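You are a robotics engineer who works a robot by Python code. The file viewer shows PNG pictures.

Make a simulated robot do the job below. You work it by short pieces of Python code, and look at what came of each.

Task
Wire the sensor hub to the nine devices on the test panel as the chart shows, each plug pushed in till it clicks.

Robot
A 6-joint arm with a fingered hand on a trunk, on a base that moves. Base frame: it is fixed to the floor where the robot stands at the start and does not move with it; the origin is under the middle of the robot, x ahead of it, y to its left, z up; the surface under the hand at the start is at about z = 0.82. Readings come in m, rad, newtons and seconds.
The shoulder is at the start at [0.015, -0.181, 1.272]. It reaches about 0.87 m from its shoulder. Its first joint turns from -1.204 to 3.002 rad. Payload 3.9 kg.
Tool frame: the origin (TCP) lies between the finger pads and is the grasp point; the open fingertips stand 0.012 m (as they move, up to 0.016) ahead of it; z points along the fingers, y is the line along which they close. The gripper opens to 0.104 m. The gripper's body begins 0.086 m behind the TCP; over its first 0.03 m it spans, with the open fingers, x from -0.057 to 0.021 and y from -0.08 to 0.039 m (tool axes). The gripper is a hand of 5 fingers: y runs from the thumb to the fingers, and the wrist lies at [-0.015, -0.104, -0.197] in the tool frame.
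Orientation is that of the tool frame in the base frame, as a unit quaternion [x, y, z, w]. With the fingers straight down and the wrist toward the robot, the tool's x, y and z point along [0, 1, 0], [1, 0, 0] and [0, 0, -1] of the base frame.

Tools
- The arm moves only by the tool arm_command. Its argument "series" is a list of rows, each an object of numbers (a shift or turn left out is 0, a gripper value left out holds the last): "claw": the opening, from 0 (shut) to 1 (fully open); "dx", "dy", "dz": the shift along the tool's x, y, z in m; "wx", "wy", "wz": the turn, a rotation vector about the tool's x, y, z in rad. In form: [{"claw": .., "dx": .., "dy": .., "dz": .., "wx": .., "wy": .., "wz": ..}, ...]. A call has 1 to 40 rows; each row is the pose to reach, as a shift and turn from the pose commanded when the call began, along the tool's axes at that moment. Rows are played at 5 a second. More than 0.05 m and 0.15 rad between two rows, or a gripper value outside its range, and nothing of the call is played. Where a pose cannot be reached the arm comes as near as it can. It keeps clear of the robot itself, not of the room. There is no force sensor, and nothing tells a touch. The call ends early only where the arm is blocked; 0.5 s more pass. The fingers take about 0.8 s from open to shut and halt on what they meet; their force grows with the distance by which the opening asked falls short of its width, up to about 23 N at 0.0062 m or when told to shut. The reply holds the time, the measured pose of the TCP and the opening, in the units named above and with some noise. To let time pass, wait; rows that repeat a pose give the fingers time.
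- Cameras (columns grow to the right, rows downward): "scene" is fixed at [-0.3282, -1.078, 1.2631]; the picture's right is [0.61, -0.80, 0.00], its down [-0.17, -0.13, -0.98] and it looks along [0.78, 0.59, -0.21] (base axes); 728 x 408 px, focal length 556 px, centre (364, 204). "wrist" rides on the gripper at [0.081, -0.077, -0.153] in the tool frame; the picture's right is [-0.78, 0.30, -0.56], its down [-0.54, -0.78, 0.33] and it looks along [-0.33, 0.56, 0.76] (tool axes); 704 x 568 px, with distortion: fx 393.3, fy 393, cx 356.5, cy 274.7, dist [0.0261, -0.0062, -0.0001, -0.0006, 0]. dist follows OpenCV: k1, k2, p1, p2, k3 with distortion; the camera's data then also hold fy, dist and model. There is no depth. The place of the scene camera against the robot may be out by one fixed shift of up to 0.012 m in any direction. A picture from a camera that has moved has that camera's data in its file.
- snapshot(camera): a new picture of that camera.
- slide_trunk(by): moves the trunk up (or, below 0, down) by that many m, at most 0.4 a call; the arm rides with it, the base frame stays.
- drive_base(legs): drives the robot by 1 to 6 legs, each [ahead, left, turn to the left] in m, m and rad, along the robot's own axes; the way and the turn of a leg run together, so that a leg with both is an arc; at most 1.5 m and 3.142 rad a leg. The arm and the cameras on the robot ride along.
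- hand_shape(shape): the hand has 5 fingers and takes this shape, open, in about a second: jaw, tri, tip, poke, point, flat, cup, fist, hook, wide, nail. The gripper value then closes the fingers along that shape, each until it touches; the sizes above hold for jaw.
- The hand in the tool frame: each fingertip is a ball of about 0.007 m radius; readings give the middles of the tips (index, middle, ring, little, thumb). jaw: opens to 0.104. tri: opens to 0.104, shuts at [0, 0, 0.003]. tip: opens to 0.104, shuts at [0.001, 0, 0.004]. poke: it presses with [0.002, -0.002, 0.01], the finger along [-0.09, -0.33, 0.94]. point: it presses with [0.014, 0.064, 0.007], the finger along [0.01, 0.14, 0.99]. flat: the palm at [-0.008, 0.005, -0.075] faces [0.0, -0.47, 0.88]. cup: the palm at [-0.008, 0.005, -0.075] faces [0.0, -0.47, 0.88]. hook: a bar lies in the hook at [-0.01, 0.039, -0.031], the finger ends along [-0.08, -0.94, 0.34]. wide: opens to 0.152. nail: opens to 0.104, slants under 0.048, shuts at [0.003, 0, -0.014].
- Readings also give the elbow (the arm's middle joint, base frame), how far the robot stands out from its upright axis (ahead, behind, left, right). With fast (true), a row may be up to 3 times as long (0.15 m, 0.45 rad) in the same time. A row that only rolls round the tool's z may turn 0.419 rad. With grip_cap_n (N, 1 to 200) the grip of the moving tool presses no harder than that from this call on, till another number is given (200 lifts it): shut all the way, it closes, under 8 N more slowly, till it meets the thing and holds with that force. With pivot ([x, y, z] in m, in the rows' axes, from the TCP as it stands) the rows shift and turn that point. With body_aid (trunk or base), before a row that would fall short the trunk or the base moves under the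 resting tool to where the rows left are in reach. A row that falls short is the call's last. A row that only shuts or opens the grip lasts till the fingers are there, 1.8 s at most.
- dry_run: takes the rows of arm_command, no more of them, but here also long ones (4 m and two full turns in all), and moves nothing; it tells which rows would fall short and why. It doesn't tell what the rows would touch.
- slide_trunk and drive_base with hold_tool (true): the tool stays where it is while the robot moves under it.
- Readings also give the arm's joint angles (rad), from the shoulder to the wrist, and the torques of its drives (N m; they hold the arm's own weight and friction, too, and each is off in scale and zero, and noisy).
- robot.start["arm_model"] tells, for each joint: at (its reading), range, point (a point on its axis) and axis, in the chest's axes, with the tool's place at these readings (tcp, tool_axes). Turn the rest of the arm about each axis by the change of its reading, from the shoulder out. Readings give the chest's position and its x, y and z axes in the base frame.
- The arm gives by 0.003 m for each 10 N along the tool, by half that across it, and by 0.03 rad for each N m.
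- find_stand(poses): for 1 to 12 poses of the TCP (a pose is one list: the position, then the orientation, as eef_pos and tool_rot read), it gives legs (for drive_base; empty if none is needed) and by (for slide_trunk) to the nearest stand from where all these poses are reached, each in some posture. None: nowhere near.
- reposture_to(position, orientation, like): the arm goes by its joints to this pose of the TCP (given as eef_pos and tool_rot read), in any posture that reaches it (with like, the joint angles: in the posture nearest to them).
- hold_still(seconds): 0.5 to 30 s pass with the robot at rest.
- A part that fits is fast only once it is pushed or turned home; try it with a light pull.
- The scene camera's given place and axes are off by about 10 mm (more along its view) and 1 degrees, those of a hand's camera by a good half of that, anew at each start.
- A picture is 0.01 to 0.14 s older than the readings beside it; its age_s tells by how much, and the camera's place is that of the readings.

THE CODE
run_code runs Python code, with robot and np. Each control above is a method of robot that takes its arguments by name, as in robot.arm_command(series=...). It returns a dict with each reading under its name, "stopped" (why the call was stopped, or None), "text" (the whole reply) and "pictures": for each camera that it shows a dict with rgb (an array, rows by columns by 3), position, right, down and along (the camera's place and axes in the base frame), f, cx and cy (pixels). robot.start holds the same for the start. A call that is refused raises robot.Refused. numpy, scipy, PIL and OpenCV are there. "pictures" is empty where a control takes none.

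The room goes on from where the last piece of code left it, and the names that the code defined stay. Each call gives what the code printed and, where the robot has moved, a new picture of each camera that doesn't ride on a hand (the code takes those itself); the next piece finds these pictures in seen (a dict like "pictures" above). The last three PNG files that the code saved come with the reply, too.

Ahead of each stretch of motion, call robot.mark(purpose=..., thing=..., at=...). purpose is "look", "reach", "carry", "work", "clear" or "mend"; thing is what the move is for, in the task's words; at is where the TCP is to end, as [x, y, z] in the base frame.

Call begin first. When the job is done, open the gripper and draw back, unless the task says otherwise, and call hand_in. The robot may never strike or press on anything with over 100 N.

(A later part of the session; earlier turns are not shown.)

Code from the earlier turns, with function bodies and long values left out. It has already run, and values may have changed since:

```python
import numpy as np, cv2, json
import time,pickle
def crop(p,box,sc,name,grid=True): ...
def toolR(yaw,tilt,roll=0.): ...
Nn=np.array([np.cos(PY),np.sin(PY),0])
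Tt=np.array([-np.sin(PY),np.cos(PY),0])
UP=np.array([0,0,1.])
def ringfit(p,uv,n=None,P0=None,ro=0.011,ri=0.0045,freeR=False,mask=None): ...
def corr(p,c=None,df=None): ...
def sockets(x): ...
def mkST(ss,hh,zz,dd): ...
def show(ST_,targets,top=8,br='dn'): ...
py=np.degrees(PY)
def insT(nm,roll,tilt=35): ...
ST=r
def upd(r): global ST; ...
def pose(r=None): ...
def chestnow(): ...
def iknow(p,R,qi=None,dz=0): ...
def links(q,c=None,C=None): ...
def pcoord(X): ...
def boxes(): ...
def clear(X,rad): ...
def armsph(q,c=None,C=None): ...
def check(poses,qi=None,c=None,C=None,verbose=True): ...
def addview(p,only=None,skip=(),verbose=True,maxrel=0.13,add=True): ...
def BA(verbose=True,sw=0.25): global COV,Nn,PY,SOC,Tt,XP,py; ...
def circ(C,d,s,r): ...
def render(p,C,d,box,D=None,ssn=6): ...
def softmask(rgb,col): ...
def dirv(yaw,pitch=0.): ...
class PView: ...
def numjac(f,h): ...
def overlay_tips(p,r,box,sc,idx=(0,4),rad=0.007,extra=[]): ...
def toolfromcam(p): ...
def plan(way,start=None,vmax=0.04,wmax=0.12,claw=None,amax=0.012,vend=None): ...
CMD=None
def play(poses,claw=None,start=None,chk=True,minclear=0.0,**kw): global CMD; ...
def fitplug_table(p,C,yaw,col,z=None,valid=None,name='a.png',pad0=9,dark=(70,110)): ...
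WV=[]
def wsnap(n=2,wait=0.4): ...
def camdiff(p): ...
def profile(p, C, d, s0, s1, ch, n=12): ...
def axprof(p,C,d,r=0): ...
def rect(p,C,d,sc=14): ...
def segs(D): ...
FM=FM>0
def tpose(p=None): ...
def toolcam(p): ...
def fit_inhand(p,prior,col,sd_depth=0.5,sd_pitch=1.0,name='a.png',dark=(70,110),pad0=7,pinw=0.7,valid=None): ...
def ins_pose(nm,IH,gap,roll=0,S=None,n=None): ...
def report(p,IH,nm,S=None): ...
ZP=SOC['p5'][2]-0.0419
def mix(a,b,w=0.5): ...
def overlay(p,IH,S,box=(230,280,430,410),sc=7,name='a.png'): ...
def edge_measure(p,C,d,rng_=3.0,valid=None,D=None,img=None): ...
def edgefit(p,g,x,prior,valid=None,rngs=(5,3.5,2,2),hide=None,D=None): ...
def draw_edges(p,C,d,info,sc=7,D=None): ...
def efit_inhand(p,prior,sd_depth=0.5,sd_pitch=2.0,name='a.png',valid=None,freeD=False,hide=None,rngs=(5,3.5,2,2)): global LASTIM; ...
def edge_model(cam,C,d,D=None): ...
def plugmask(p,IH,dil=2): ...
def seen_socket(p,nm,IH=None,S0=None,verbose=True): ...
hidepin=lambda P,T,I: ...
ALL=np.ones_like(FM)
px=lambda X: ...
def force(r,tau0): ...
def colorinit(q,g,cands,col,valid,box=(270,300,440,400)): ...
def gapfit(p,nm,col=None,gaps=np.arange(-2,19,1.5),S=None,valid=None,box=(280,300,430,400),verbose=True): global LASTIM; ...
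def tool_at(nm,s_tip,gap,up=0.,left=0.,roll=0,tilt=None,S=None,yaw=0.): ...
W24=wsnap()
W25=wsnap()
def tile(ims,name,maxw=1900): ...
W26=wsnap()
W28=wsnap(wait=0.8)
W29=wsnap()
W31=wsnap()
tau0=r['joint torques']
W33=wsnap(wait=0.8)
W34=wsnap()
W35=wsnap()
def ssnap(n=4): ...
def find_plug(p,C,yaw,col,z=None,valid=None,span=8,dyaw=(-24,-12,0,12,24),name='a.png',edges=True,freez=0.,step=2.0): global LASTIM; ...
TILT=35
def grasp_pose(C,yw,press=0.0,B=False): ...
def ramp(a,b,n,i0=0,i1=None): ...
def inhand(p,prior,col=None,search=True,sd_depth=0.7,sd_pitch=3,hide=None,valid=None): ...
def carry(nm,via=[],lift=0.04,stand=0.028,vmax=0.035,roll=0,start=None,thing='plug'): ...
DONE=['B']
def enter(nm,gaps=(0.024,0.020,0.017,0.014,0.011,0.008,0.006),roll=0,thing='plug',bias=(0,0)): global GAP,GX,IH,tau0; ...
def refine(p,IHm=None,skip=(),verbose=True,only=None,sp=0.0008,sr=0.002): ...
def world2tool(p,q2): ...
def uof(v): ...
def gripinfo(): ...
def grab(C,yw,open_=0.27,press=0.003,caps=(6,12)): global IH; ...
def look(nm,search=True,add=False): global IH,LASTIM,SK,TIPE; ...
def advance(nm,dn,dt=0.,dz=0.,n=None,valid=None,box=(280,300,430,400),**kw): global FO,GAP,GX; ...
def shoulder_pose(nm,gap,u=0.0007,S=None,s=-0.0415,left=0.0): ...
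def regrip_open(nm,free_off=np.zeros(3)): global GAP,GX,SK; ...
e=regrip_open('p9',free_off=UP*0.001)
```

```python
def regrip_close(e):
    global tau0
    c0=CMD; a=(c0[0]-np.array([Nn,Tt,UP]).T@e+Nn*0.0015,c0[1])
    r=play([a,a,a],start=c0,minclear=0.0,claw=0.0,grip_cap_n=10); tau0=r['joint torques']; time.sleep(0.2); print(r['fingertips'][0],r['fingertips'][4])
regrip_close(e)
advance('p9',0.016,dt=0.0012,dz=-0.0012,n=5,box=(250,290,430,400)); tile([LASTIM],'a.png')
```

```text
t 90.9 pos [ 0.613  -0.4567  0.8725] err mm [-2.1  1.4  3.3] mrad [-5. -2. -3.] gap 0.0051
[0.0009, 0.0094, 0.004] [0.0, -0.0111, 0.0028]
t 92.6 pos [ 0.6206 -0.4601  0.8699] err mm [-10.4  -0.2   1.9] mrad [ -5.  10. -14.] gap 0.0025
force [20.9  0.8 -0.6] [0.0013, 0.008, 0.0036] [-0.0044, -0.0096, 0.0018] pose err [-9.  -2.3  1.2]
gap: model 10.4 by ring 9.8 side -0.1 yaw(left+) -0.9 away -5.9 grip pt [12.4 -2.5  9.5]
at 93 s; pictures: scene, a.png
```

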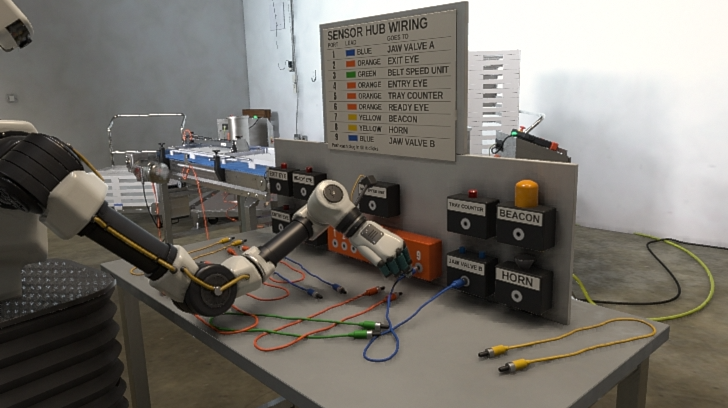

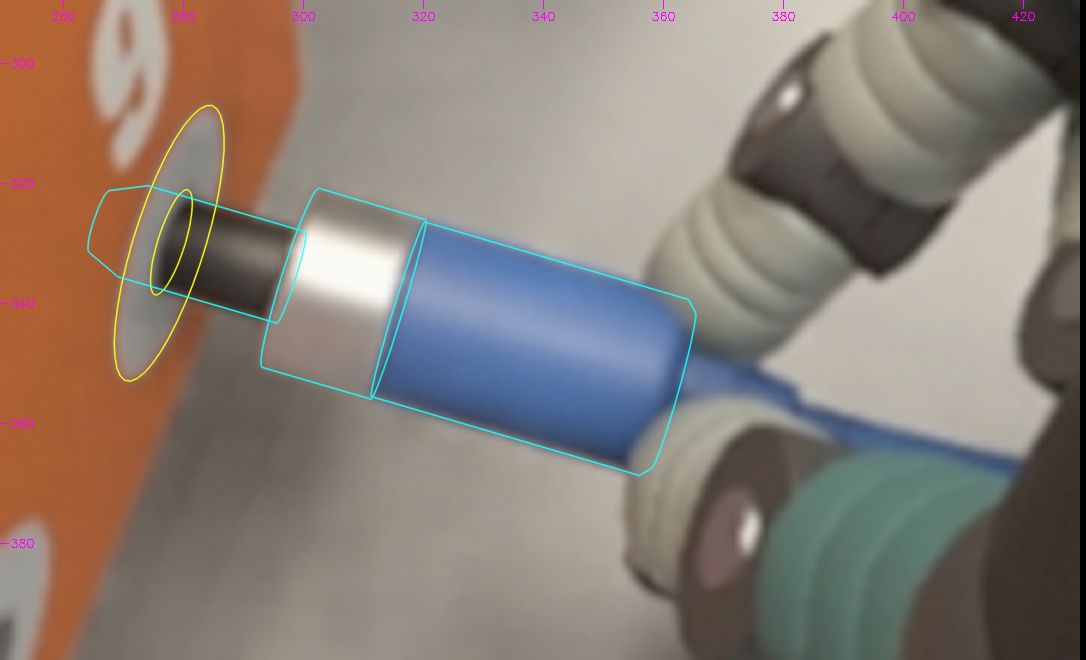

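```python
robot.mark(purpose='mend',thing='blue plug into port 9',at=shoulder_pose('p9',0.01)[0].tolist())
c0=CMD; a=(c0[0]-Nn*0.0155-Tt*0.0012+UP*0.0012-UP*0.002,c0[1])
ps=[(c0[0]-Nn*0.007,c0[1]),(a[0]+Nn*0.002+UP*0.001,c0[1]),a,a]
r=play(ps,start=c0,minclear=0.0,claw=[0.0,0.12,0.12,0.12])
r=play([a,a,a],start=a,minclear=0.0,claw=0.0,grip_cap_n=10); tau0=r['joint torques']
def tailfit(p,nm,valid=None):
    """free fit of the plug near its socket: tail offset from the socket axis and in the tool frame"""
    global GAP,GX,SK
    GAP,ih,GX=gapfit(p,nm,S=SK,valid=valid,box=(250,290,430,400),verbose=False); keep=LASTIM
    q2,ob=refine(p,ih,skip=DONE,verbose=False); Rw,tw=world2tool(p,q2); P,R=toolfromcam(p); S_,n_=Rw@SOC[nm]+tw,Rw@Nn; SK=P+R@S_
    q=toolcam(p); B_=np.array([Nn,Tt,UP])@Rw.T; vv=S_-q['position']; vv-=n_*(vv@n_); vv/=np.linalg.norm(vv); a_=np.cross(n_,vv)
    def g(x):
        d=n_+a_*np.radians(x[2])+vv*np.radians(x[3]); d/=np.linalg.norm(d); return S_+n_*0.004-d*(x[0]+4)*1e-3+a_*x[1]*1e-3+vv*x[4]*1e-3,d
    x0=np.array([(S_-ih[0])@n_*1e3,(ih[0]+ih[1]*(GAP+4)*1e-3-S_)@a_*1e3,GX[2],GX[3],0.])
    x,info=edgefit(q,g,x0,lambda x:[x[2]/6,x[3]/5,x[4]/0.4],FM if valid is None else valid,rngs=(2.5,2),hide=lambda P_,T,I:(I//2!=4)&((P_-S_)@n_<-0.004))
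    C,d=g(x); tail=C-d*0.036; off=B_@(tail-S_)*1e3; axis=S_-n_*(x[0]+38)*1e-3
    print('gap %.1f (ring %.1f) tail off axis left %.1f up %.1f | in tool: tail u %.1f y %.1f, axis u %.1f y %.1f'%(x[0],GAP,off[1],off[2],uof(tail),tail[1]*1e3,uof(axis),axis[1]*1e3))
    GAP=x[0]; globals()['LASTIM']=keep; return off[1:],tail,axis
W=wsnap(wait=0.3); tailfit(W,'p9'); i1=LASTIM
sk=SK
for Wk in (W24,W25,W26,W28,W29,W31,W33,W34,W35): 
    SK=SOC['B']; DONE=[]; tailfit(Wk,'B')
DONE=['B']; SK=sk; tailfit(WV[-2],'p9'); tailfit(WV[-1],'p9')
tile([i1],'a.png')
```

```text
t 94.2 pos [ 0.6141 -0.457   0.8709] err mm [-1.5  1.2  3.7] mrad [-5. -2. -3.] gap 0.0133
t 96.0 pos [ 0.6137 -0.457   0.8711] err mm [-1.9  1.2  3.9] mrad [-5. -2. -3.] gap 0.0011
gap 10.5 (ring 10.6) tail off axis left -0.6 up 0.1 | in tool: tail u 3.1 y -0.7, axis u 3.0 y -1.2
gap 9.2 (ring 8.9) tail off axis left 2.5 up 0.3 | in tool: tail u -1.7 y -1.4, axis u -2.1 y 1.1
gap 9.0 (ring 9.1) tail off axis left 2.5 up -1.2 | in tool: tail u -4.4 y -2.5, axis u -3.2 y -0.1
gap 8.4 (ring 8.3) tail off axis left 0.2 up -2.3 | in tool: tail u -5.9 y -3.0, axis u -3.7 y -2.8
gap 8.6 (ring 8.3) tail off axis left 0.1 up -0.4 | in tool: tail u 0.8 y -0.9, axis u 1.2 y -0.8
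gap 8.3 (ring 8.2) tail off axis left -0.5 up -0.9 | in tool: tail u 0.4 y -1.3, axis u 1.3 y -1.7
gap 7.4 (ring 7.5) tail off axis left -1.7 up -0.9 | in tool: tail u -0.0 y -0.9, axis u 0.8 y -2.7
gap 6.8 (ring 6.6) tail off axis left 1.4 up 2.4 | in tool: tail u 2.7 y -0.9, axis u 0.3 y 0.5
gap 5.8 (ring 5.8) tail off axis left -1.5 up 1.6 | in tool: tail u 2.4 y -0.7, axis u 0.7 y -2.2
gap 0.4 (ring 0.3) tail off axis left 0.3 up 1.4 | in tool: tail u 2.3 y -0.3, axis u 0.9 y 0.1
gap 10.0 (ring 9.8) tail off axis left -0.9 up -3.8 | in tool: tail u -2.9 y -1.5, axis u 0.8 y -2.3
gap 10.5 (ring 10.9) tail off axis left -0.6 up 0.1 | in tool: tail u 3.2 y -0.7, axis u 3.0 y -1.2
at 96 s; pictures: scene, a.png
```

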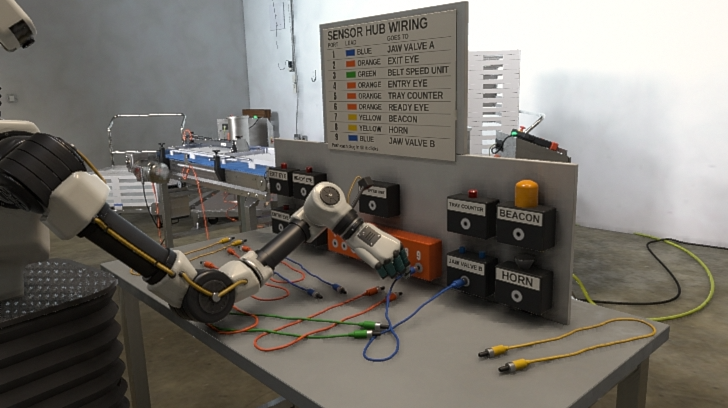

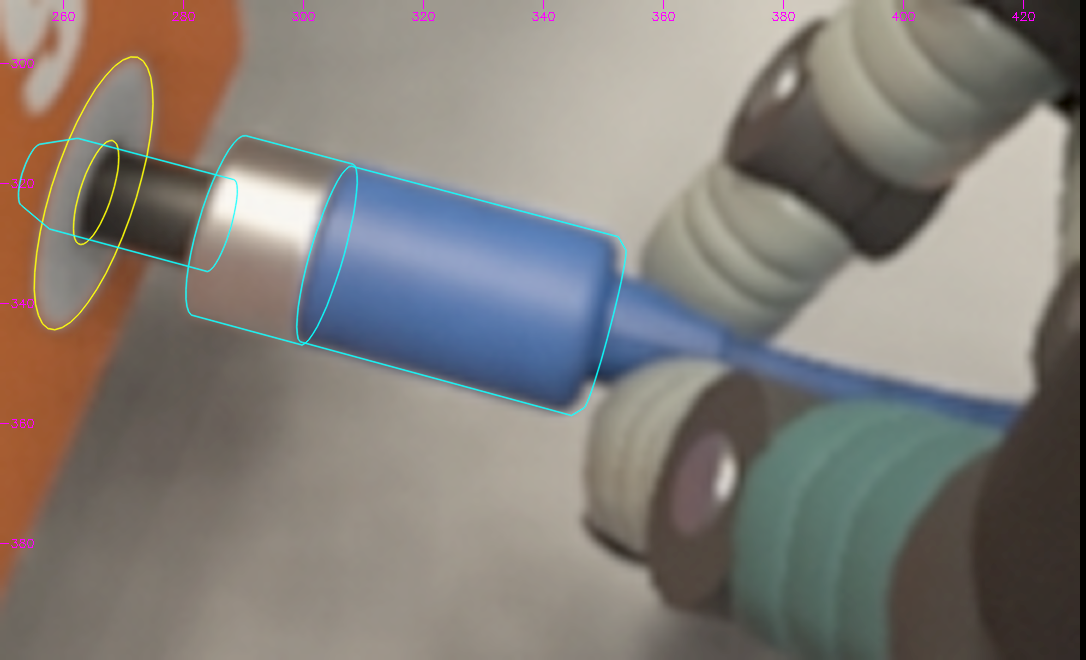

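```python
def press(nm,dn,dt=0.,dz=0.,n=None):
    global FO
    c0=CMD; n=n or max(2,int(np.ceil(abs(dn)/0.0035)))
    ps=[(c0[0]+(Nn*dn+Tt*dt+UP*dz)*(k+1)/n,c0[1]) for k in range(n)]
    r=play(ps,start=c0,minclear=0.0); W=wsnap(wait=0.25); FO=force(r,tau0); print('force',FO,r['fingertips'][0],r['fingertips'][4],'pose err',(np.array([Nn,Tt,UP])@(tpose()[0]-CMD[0])*1e3).round(1))
    return tailfit(W,nm)
robot.mark(purpose='work',thing='blue plug into port 9',at=shoulder_pose('p9',-0.004)[0].tolist())
press('p9',0.013,0.0024,-0.0006); tile([LASTIM],'a.png')
```

```text
t 97.5 pos [ 0.6205 -0.4597  0.8695] err mm [-8.3 -1.5  2.9] mrad [ -7.   8. -13.] gap 0.0013
force [13.4  1.5 -0.3] [0.0005, 0.0097, 0.0035] [-0.0041, -0.0071, 0.0022] pose err [-7.1 -1.3  1.1]
gap 8.4 (ring 8.5) tail off axis left -1.8 up -0.2 | in tool: tail u 2.3 y 0.4, axis u 2.5 y -1.3
at 98 s; pictures: scene, a.png
```

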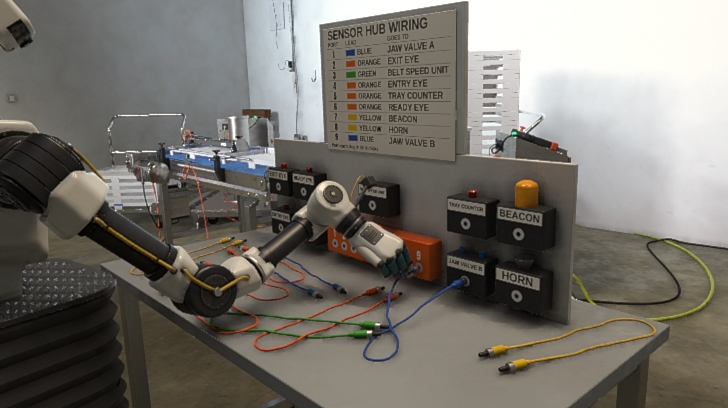

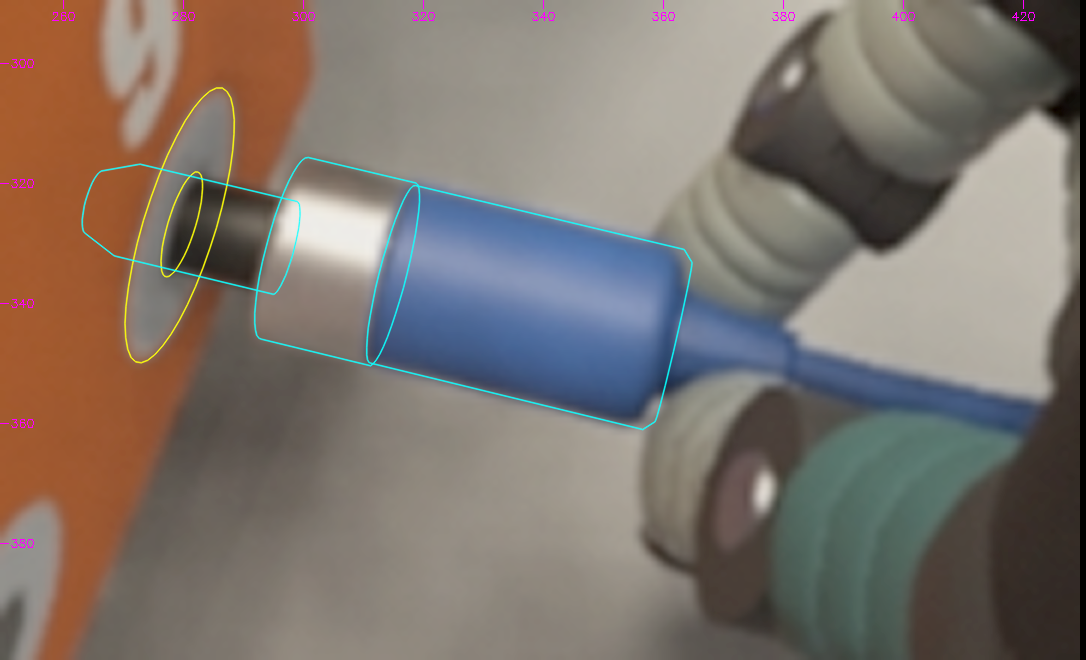

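```python
press('p9',0.004,0.0027,0.0006,n=3); tile([LASTIM],'a.png')
```

```text
t 98.5 pos [ 0.6255 -0.4567  0.871 ] err mm [-7.7 -0.4  3.8] mrad [ -7.   8. -15.] gap 0.0023
force [15.2  3.2 -0.5] [0.0013, 0.0108, 0.005] [-0.0049, -0.0058, 0.0023] pose err [-7.8 -3.1  2.4]
gap 6.0 (ring 5.9) tail off axis left 0.3 up 1.4 | in tool: tail u 2.5 y 1.0, axis u 1.0 y 1.4
at 99 s; pictures: scene, a.png
```

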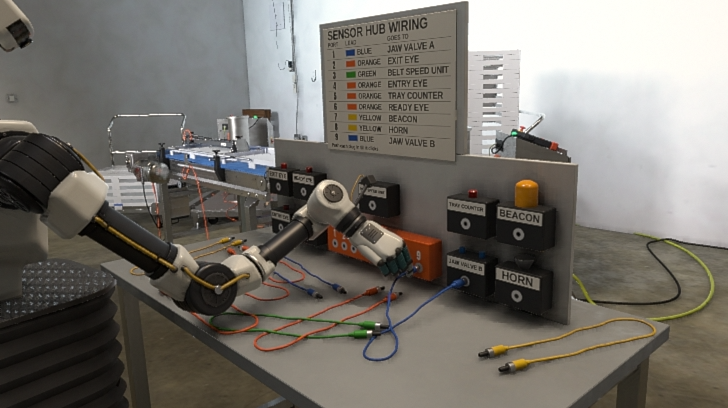

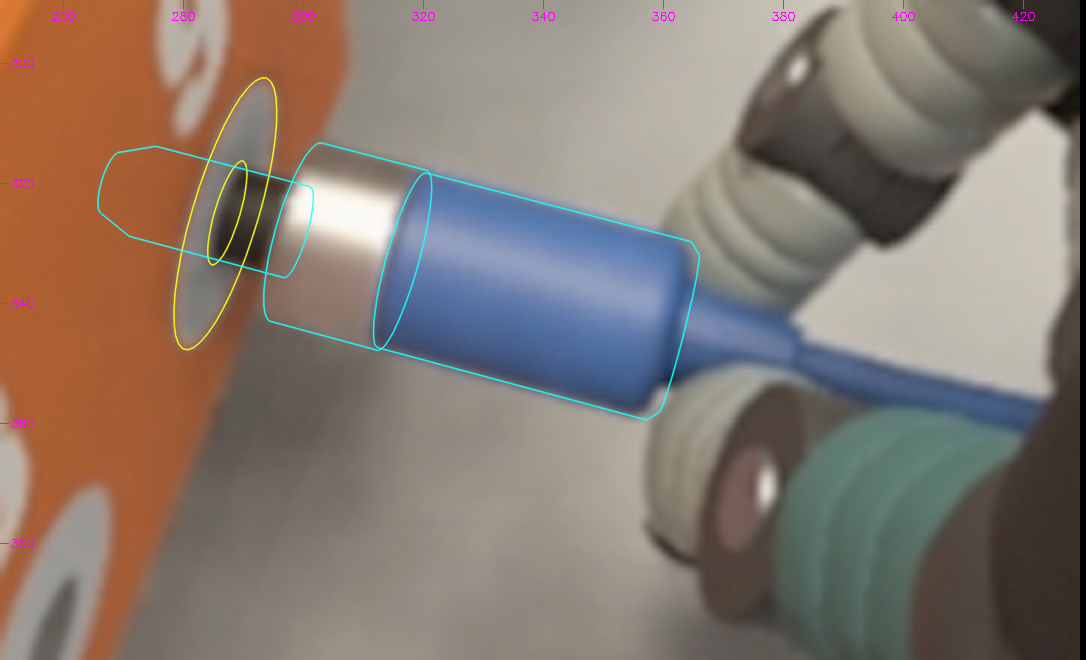

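```python
press('p9',0.004,0.0005,-0.0008,n=2); tile([LASTIM],'a.png')
```

```text
t 99.5 pos [ 0.6257 -0.4571  0.8699] err mm [-11.5  -0.6   3.5] mrad [ -8.   8. -17.] gap 0.0024
force [20.8  3.2 -0.9] [0.0013, 0.0108, 0.005] [-0.0049, -0.0058, 0.0023] pose err [-9.1 -1.8  2.8]
gap 5.2 (ring 5.5) tail off axis left 0.2 up 1.4 | in tool: tail u 2.6 y 1.2, axis u 1.1 y 1.5
at 100 s; pictures: scene, a.png
```

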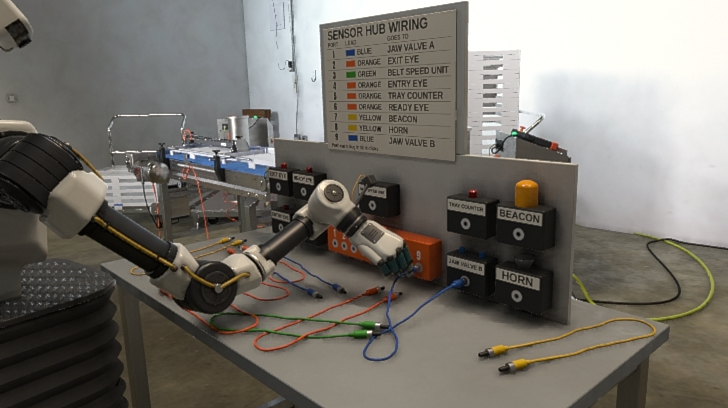

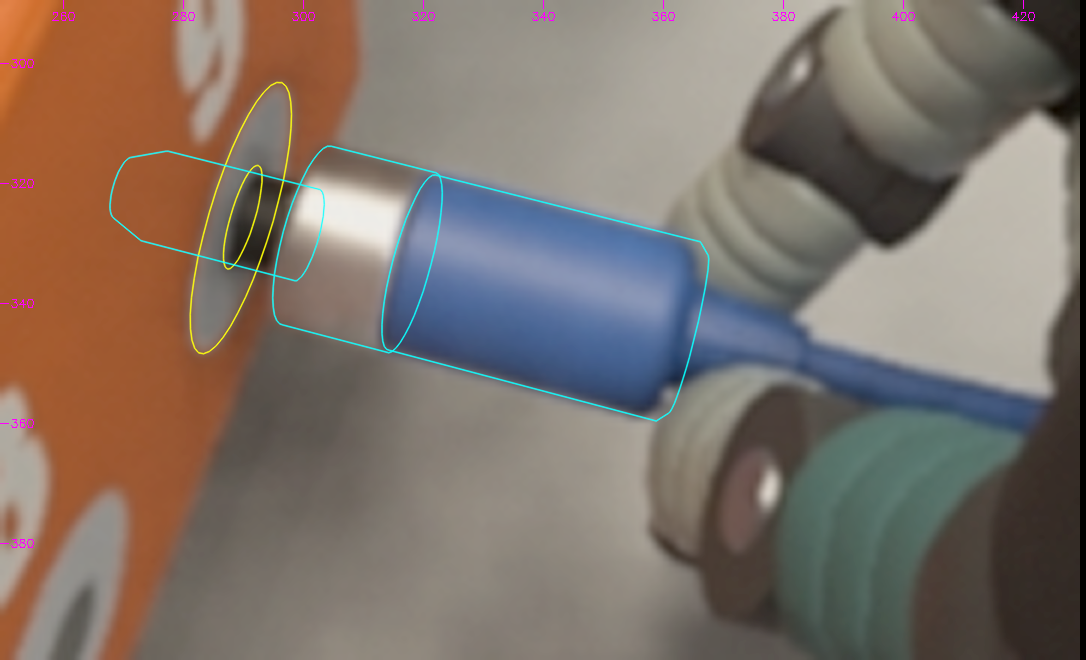

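```python
press('p9',0.002,0.0002,-0.0014,n=2); tile([LASTIM],'a.png')
```

```text
t 100.1 pos [ 0.6256 -0.4574  0.8703] err mm [-13.6  -0.7   5.3] mrad [ -8.  10. -17.] gap 0.0024
force [24.4  2.5 -2.3] [0.0013, 0.0108, 0.005] [-0.0056, -0.0062, 0.0022] pose err [-12.3  -3.1   3.8]
gap 5.1 (ring 5.3) tail off axis left -0.1 up 1.0 | in tool: tail u 2.9 y 1.1, axis u 1.8 y 1.1
at 100 s; pictures: scene, a.png
```

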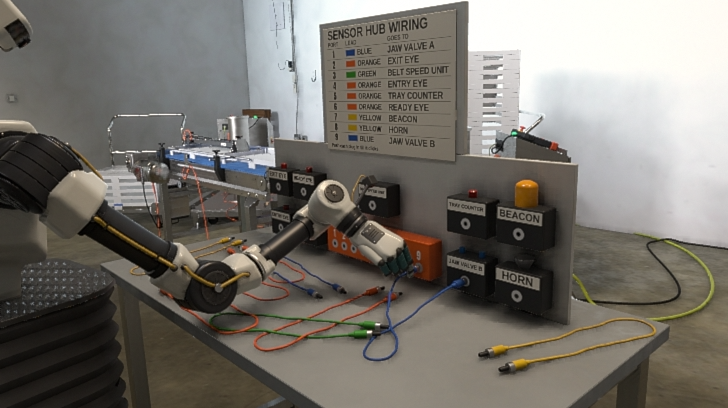

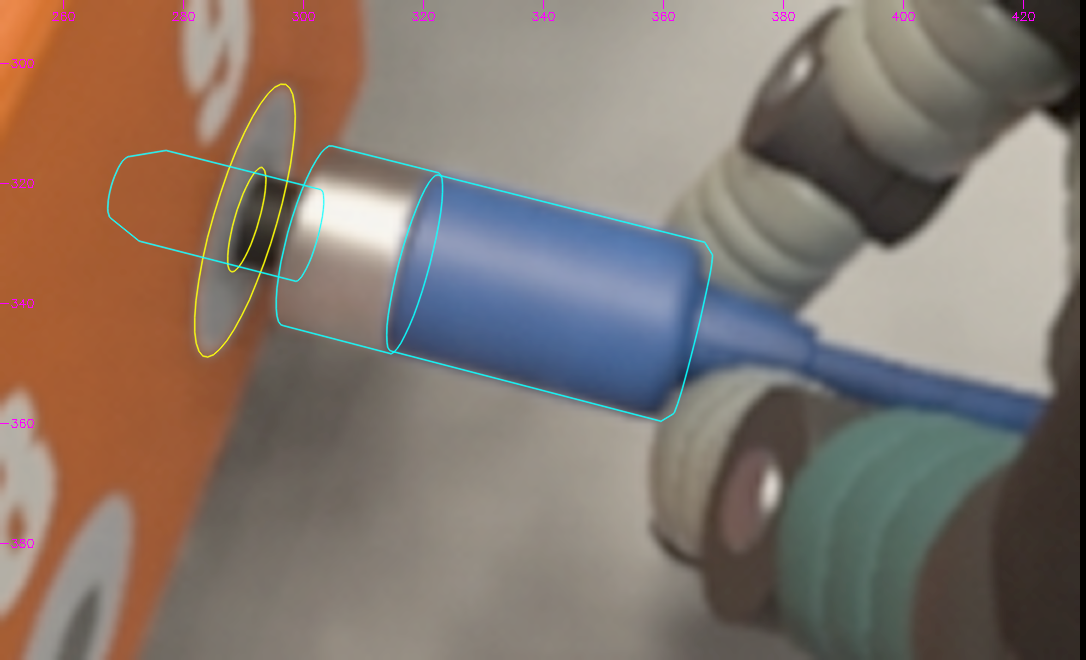

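```python
press('p9',0.001,0.002,0.0,n=2); tile([LASTIM],'a.png')
```

```text
t 100.6 pos [ 0.6268 -0.4563  0.8694] err mm [-13.8  -1.4   4.4] mrad [ -7.  10. -19.] gap 0.0023
force [25.5  4.4 -2.5] [0.0012, 0.0117, 0.0051] [-0.0045, -0.0049, 0.0021] pose err [-12.   -3.2   3. ]
gap 5.0 (ring 5.0) tail off axis left 0.3 up 1.1 | in tool: tail u 3.5 y 1.7, axis u 2.3 y 2.1
at 101 s; pictures: scene, a.png
```

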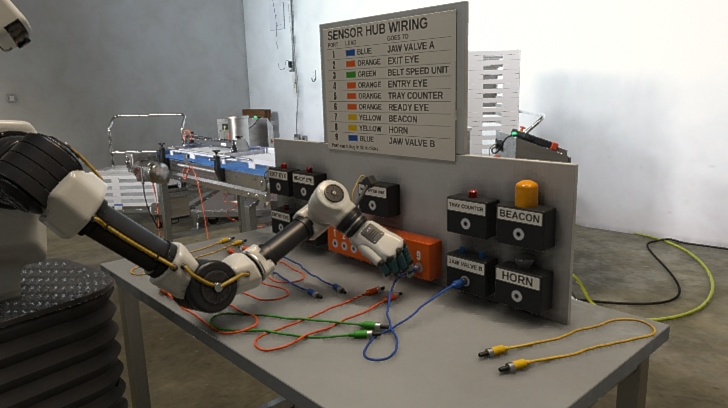

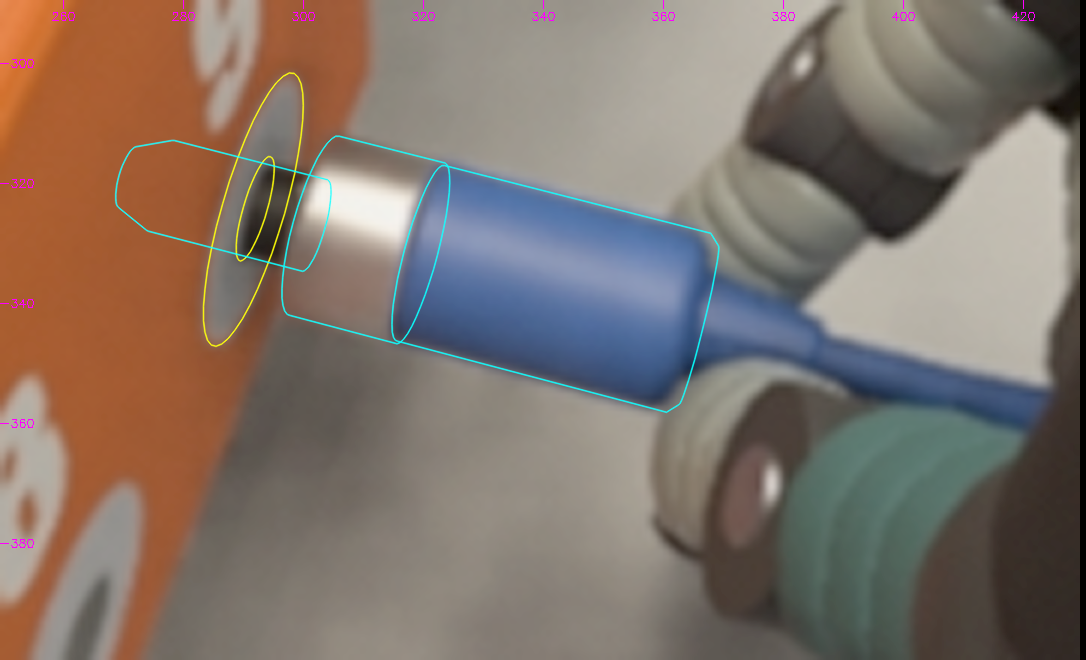

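```python
def press(nm,dn,dt=0.,dz=0.,n=None,**kw):
    global FO
    c0=CMD; n=n or max(2,int(np.ceil(abs(dn)/0.0035)))
    ps=[(c0[0]+(Nn*dn+Tt*dt+UP*dz)*(k+1)/n,c0[1]) for k in range(n)]
    r=play(ps,start=c0,minclear=0.0,**kw); W=wsnap(wait=0.25); FO=force(r,tau0); print('force',FO,r['fingertips'][0],r['fingertips'][4],'pose err',(np.array([Nn,Tt,UP])@(tpose()[0]-CMD[0])*1e3).round(1))
    return tailfit(W,nm)
press('p9',0.002,-0.0008,0.0003,n=2,claw=0.0,grip_cap_n=16); tile([LASTIM],'a.png')
```

```text
t 101.2 pos [ 0.6276 -0.4577  0.8693] err mm [-14.8  -1.6   4. ] mrad [ -8.  14. -22.] gap 0.0024
force [28.6  3.6 -1.3] [0.0011, 0.0107, 0.0045] [-0.0051, -0.0052, 0.0013] pose err [-13.8  -3.6   3.1]
gap 4.6 (ring 4.7) tail off axis left 0.2 up 1.8 | in tool: tail u 4.2 y 1.6, axis u 2.3 y 1.9
at 101 s; pictures: scene, a.png
```

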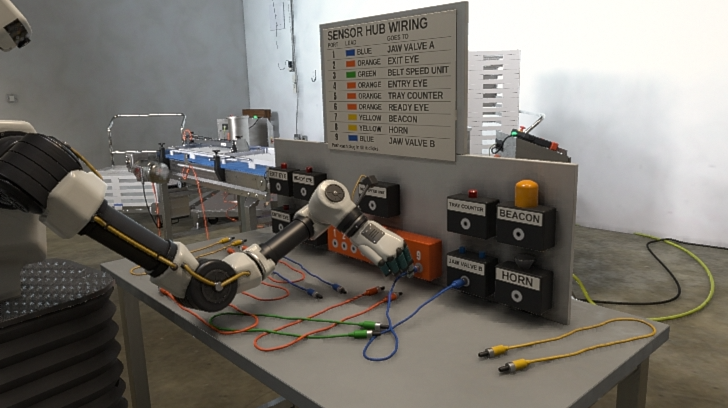

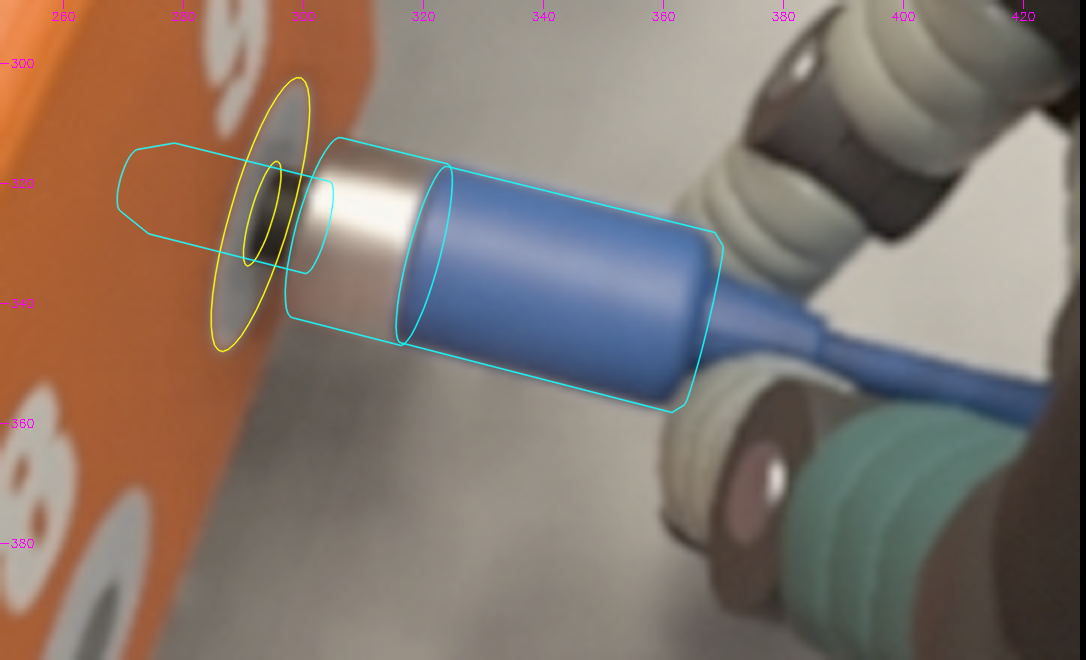

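```python
press('p9',0.0,-0.0005,-0.002,n=2); print(GX); tile([LASTIM],'a.png')
```

```text
t 101.7 pos [ 0.6277 -0.458   0.8689] err mm [-14.6  -1.5   5.6] mrad [ -8.  14. -22.] gap 0.0023
force [31.1  0.9 -4.4] [0.0011, 0.0107, 0.0045] [-0.0055, -0.0053, 0.002] pose err [-13.5  -3.4   4.6]
gap 4.5 (ring 4.6) tail off axis left 0.1 up 1.6 | in tool: tail u 4.6 y 1.5, axis u 2.8 y 1.7
[4.4186 0.0105 0.9162 1.6135]
at 102 s; pictures: scene, a.png
```

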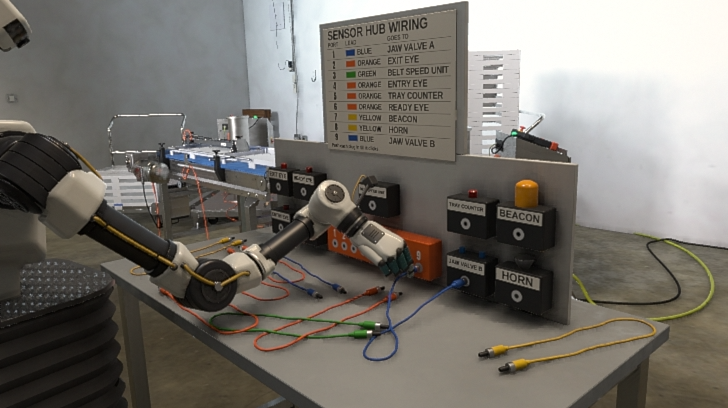

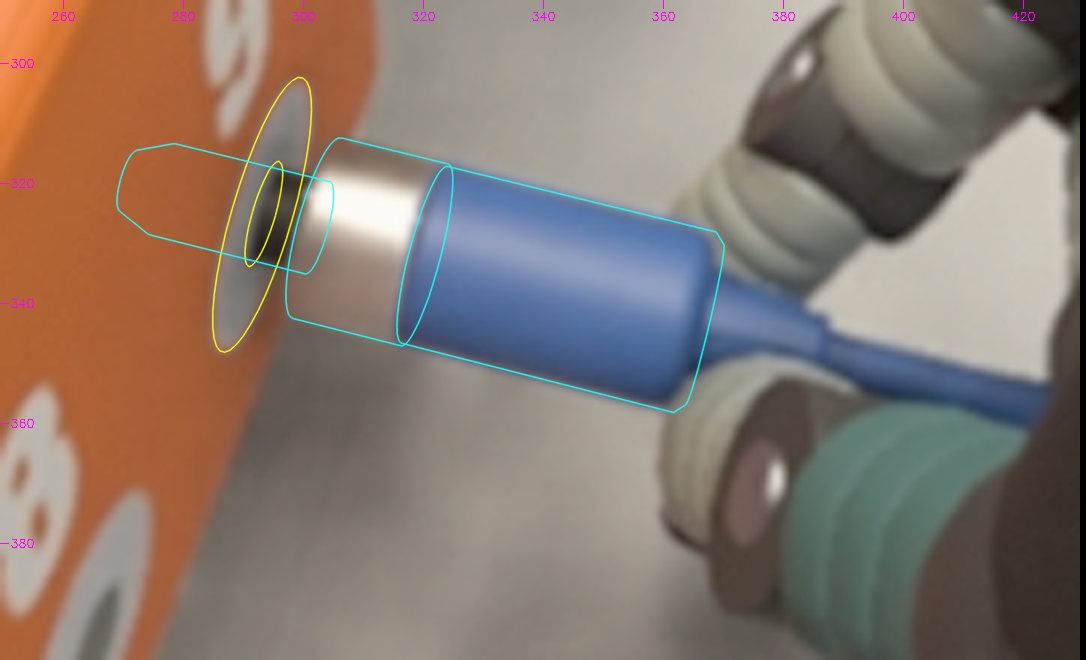

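```python
press('p9',0.0,0.0,0.005,n=4); print(GX); tile([LASTIM],'a.png')
```

```text
t 102.8 pos [ 0.6332 -0.4569  0.8623] err mm [-9.1 -0.4 -6. ] mrad [  0.  16. -15.] gap 0.0017
force [15.7  4.1 11.5] [0.0022, 0.0072, 0.0039] [-0.0027, 0.0009, 0.0009] pose err [-7.2 -2.  -7.1]
gap 0.8 (ring 0.6) tail off axis left 0.7 up 4.8 | in tool: tail u 13.9 y 2.4, axis u 9.0 y 3.2
[0.0767 0.075  2.0245 5.5275]
at 103 s; pictures: scene, a.png
```

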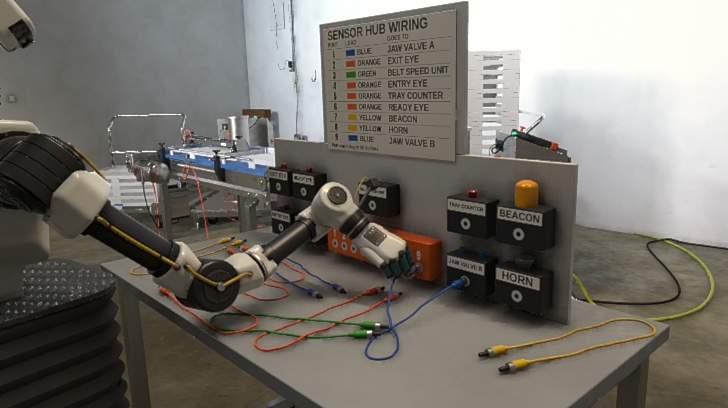

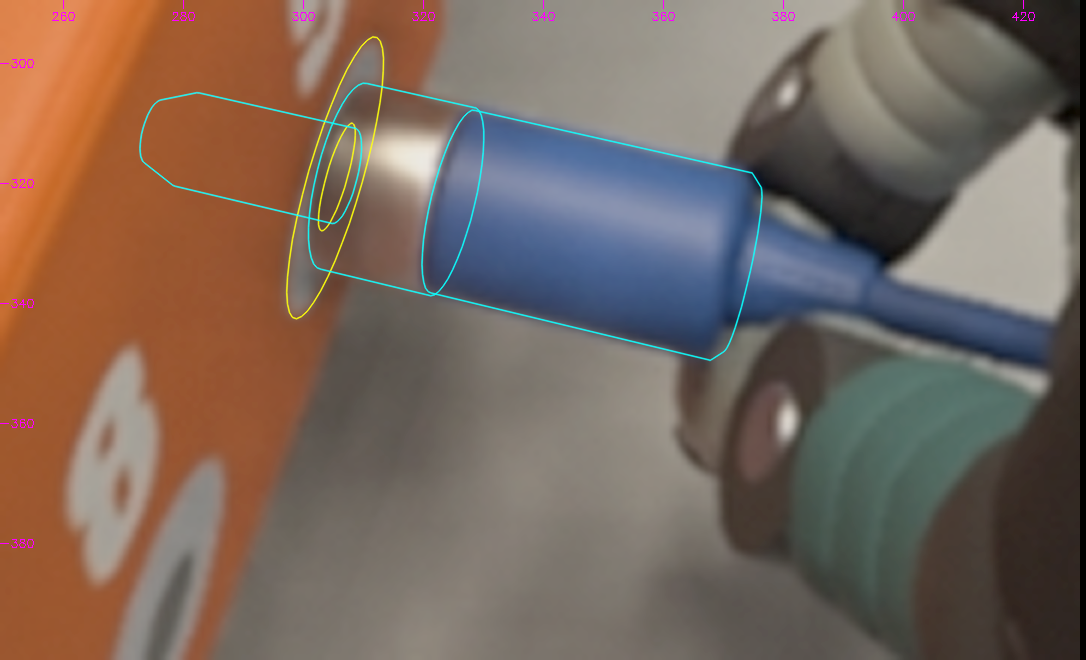

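```python
c0=CMD; tg=shoulder_pose('p9',0.0,u=0.002)
ps=[(c0[0]-Nn*0.006-UP*0.004-Tt*0.002,c0[1]),(c0[0]-Nn*0.012-UP*0.005-Tt*0.003,c0[1]),(tg[0]-UP*0.001,c0[1]),(tg[0]-UP*0.001,c0[1])]
r=play(ps,start=c0,minclear=0.0,claw=0.2); W=wsnap(); tailfit(W,'p9',valid=ALL); print(GX,r['joint torques']); tile([LASTIM],'a.png')
```

```text
t 104.0 pos [ 0.6225 -0.4566  0.8696] err mm [-2.2  2.2  2.1] mrad [-5. -2. -3.] gap 0.0211
gap 0.9 (ring 1.1) tail off axis left 0.8 up 2.5 | in tool: tail u 5.6 y -1.0, axis u 3.0 y -0.1
[ 1.0198 -0.4118  0.3464  4.678 ] [16.11, 3.46, -0.06, 6.53, -1.33, 0.35, -0.16]
at 104 s; pictures: scene, a.png
```

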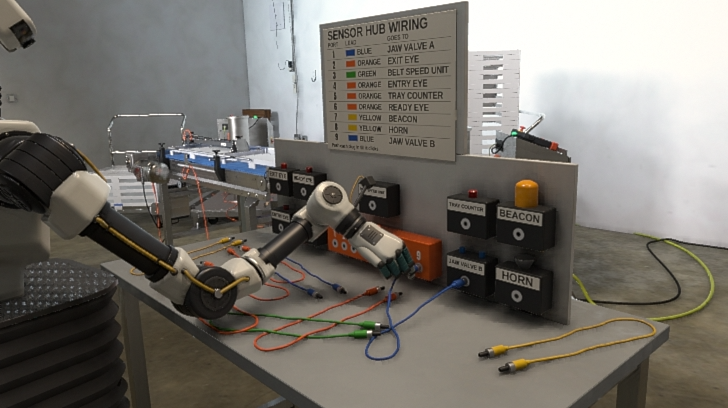

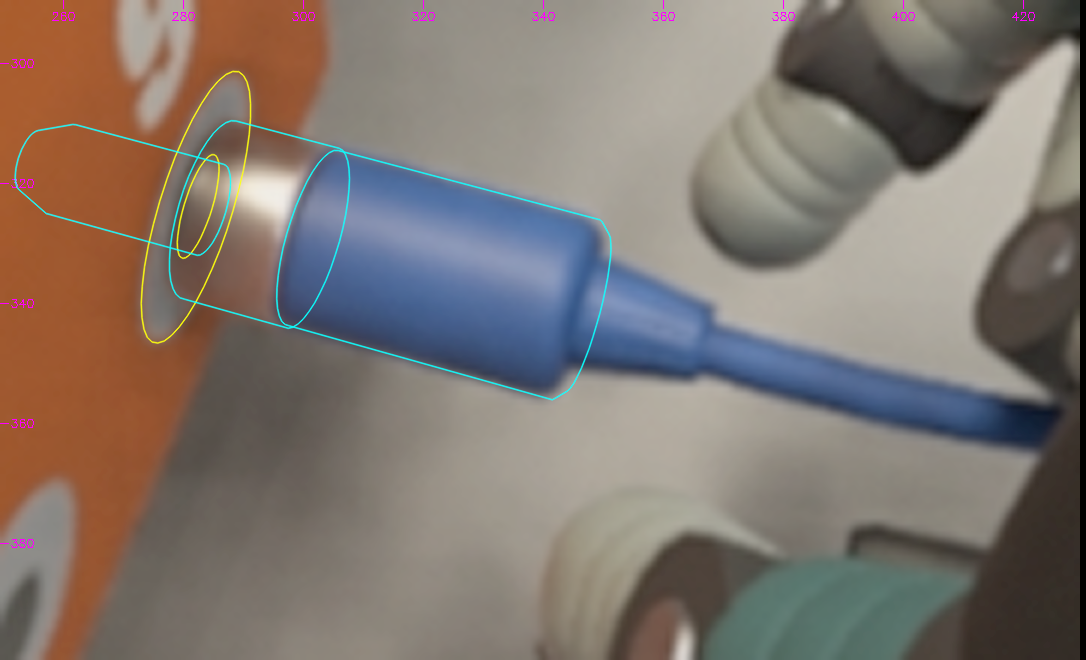

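```python
c0=CMD; a=(c0[0]+Nn*0.001+UP*0.0005,c0[1])
r=play([a,a,a],start=c0,minclear=0.0,claw=0.0,grip_cap_n=10); tau0=r['joint torques']
press('p9',0.012,0.0022,0.0); print(GX); i1=LASTIM
press('p9',-0.019,-0.003,0.0,n=4); print(GX); tile([i1,LASTIM],'a.png')
```

```text
t 105.1 pos [ 0.6229 -0.4581  0.869 ] err mm [-2.7  0.9  1. ] mrad [-5. -2. -3.] gap 0.0
t 106.2 pos [ 0.6261 -0.46    0.8656] err mm [-11.7  -1.   -2.4] mrad [ -2.  15. -16.] gap 0.0
force [19.5  3.5  6.3] [0.005, 0.006, 0.0049] [-0.0015, -0.0068, 0.0016] pose err [-10.3  -1.8  -3.1]
gap 0.6 (ring 0.5) tail off axis left 0.4 up 3.3 | in tool: tail u 8.5 y -2.2, axis u 5.1 y -1.7
[0.8414 2.0447 1.37   3.4591]
t 107.5 pos [ 0.6194 -0.4571  0.8672] err mm [ 0.8  1.4 -0.8] mrad [-2.  3. -5.] gap 0.0
force [-8.4  1.5  4.9] [0.0062, 0.0046, 0.005] [0.0005, -0.006, 0.0032] pose err [ 2.7  1.  -1.8]
gap 1.1 (ring 1.1) tail off axis left 1.8 up 5.0 | in tool: tail u 10.1 y -1.9, axis u 5.0 y -0.1
[ 1.0755 -2.1415  0.5991  7.4411]
at 107 s; pictures: scene, a.png
```

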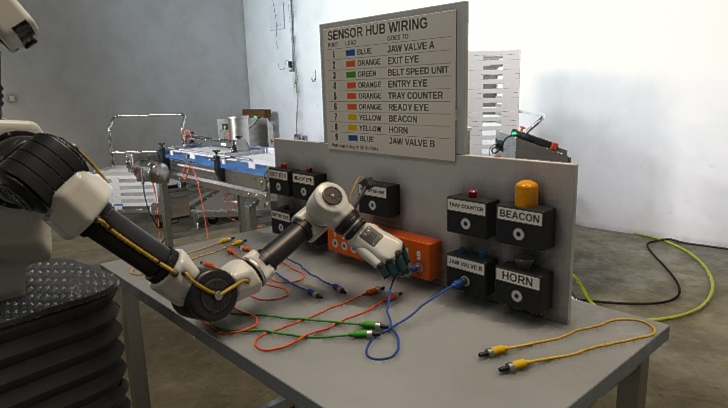

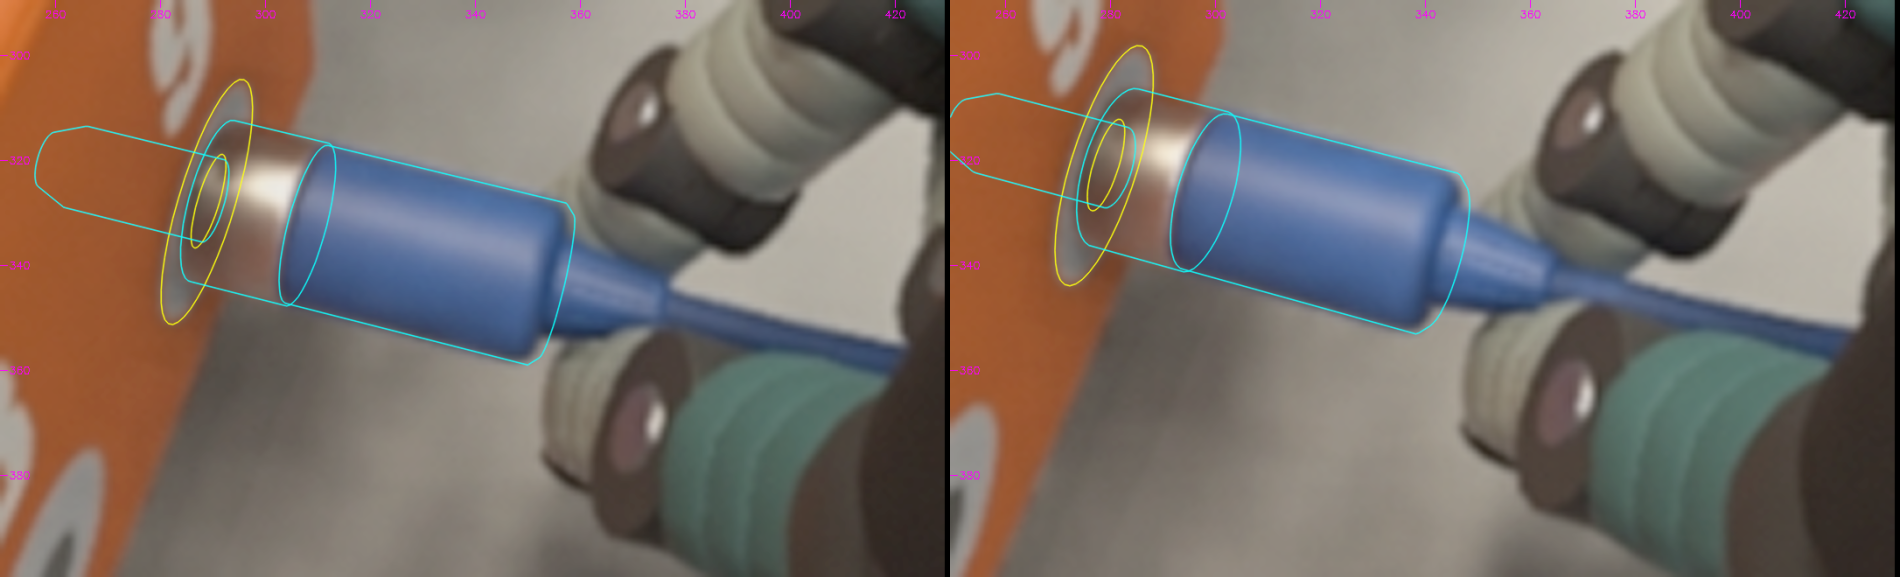

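```python
c0=CMD; a=(c0[0]+Nn*0.004+Tt*0.001,c0[1])
r=play([a,a,a],start=c0,minclear=0.0,claw=0.22); W=wsnap(); tailfit(W,'p9',valid=ALL); print(GX); i1=LASTIM
Sx=ssnap(6); tile([i1,crop(Sx,(385,245,475,305),10,None)],'a.png')
```

```text
t 108.5 pos [ 0.6201 -0.4556  0.8702] err mm [-2.6  2.6  2.2] mrad [-5.  2. -3.] gap 0.0257
gap 1.1 (ring 1.0) tail off axis left 1.0 up 2.7 | in tool: tail u 4.9 y -1.0, axis u 2.1 y 0.1
[0.6322 0.539  0.3031 3.3504]
at 108 s; pictures: scene, a.png
```

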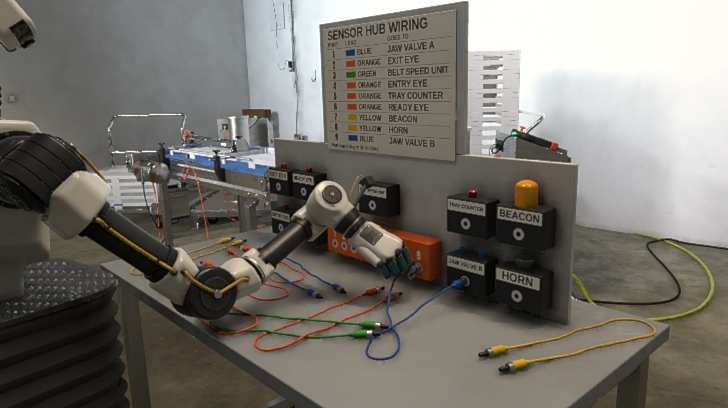

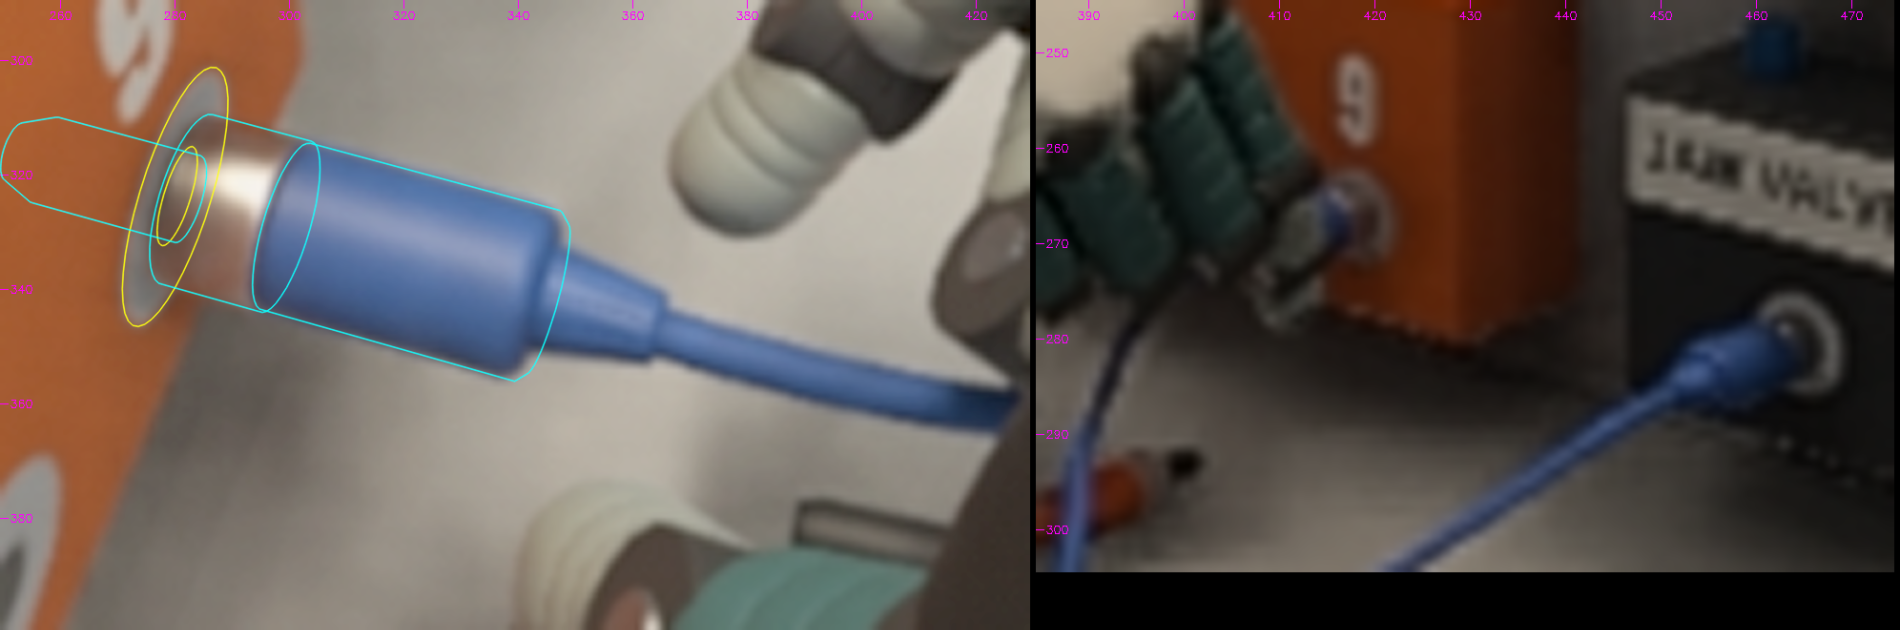

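```python
DONE=['B','p9']; COL='orange'
def goto_hover(C,yw,via=[],first=None,h=0.03,thing='plug',claw0=0.22,claw1=0.42,vmax=0.035,start=None):
    gp,gR=grasp_pose(C,yw); st=CMD if start is None else start
    robot.mark(purpose='reach',thing=thing,at=gp.tolist())
    way=([(st[0]-Nn*0.010+UP*0.03,st[1])] if first is None else first)+list(via)+[(gp+UP*(h+0.025),gR),(gp+UP*h,gR)]
    ps=plan(way,start=st,vmax=vmax); n=len(ps)
    return play(ps,start=st,claw=ramp(claw0,claw1,n,min(2,n-3),max(n-3,3)))
C=np.array([0.6017,-0.4059,ZP]); yw=-16.
goto_hover(C,yw,thing='plug of the orange lead')
W=wsnap(wait=0.5); C,yw=find_plug(W,C,yw,COL,span=4,dyaw=(-8,0,8),name=None,freez=1.)
tile([LASTIM,cv2.resize(W['rgb'],None,fx=1.6,fy=1.6,interpolation=cv2.INTER_CUBIC)],'a.png')
```

```text
NOT PLAYED {'err': 0.0, 'margin': 0.36, 'sv': 0.124, 'jump': 0.09, 'clear': (-0.015, 'table', 12, 5), 'q': array([ 0.59,  0.11,  0.  ,  1.53, -0.67, -1.6 ,  1.86])}
Traceback (most recent call last):
  File "code82", line 10, in <module>
    goto_hover(C,yw,thing='plug of the orange lead')
    ~~~~~~~~~~^^^^^^^^^^^^^^^^^^^^^^^^^^^^^^^^^^^^^^
  File "code82", line 8, in goto_hover
    return play(ps,start=st,claw=ramp(claw0,claw1,n,min(2,n-3),max(n-3,3)))
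  File "code17", line 37, in play
    if o['err']>0.002 or o['clear'][0]<minclear or o['margin']<0.03 or o['jump']>0.6: print('NOT PLAYED',o); raise RuntimeError('path')
                                                                                                             ^^^^^^^^^^^^^^^^^^^^^^^^^^
RuntimeError: path
at 108 s; pictures: none, as the robot has not moved
```

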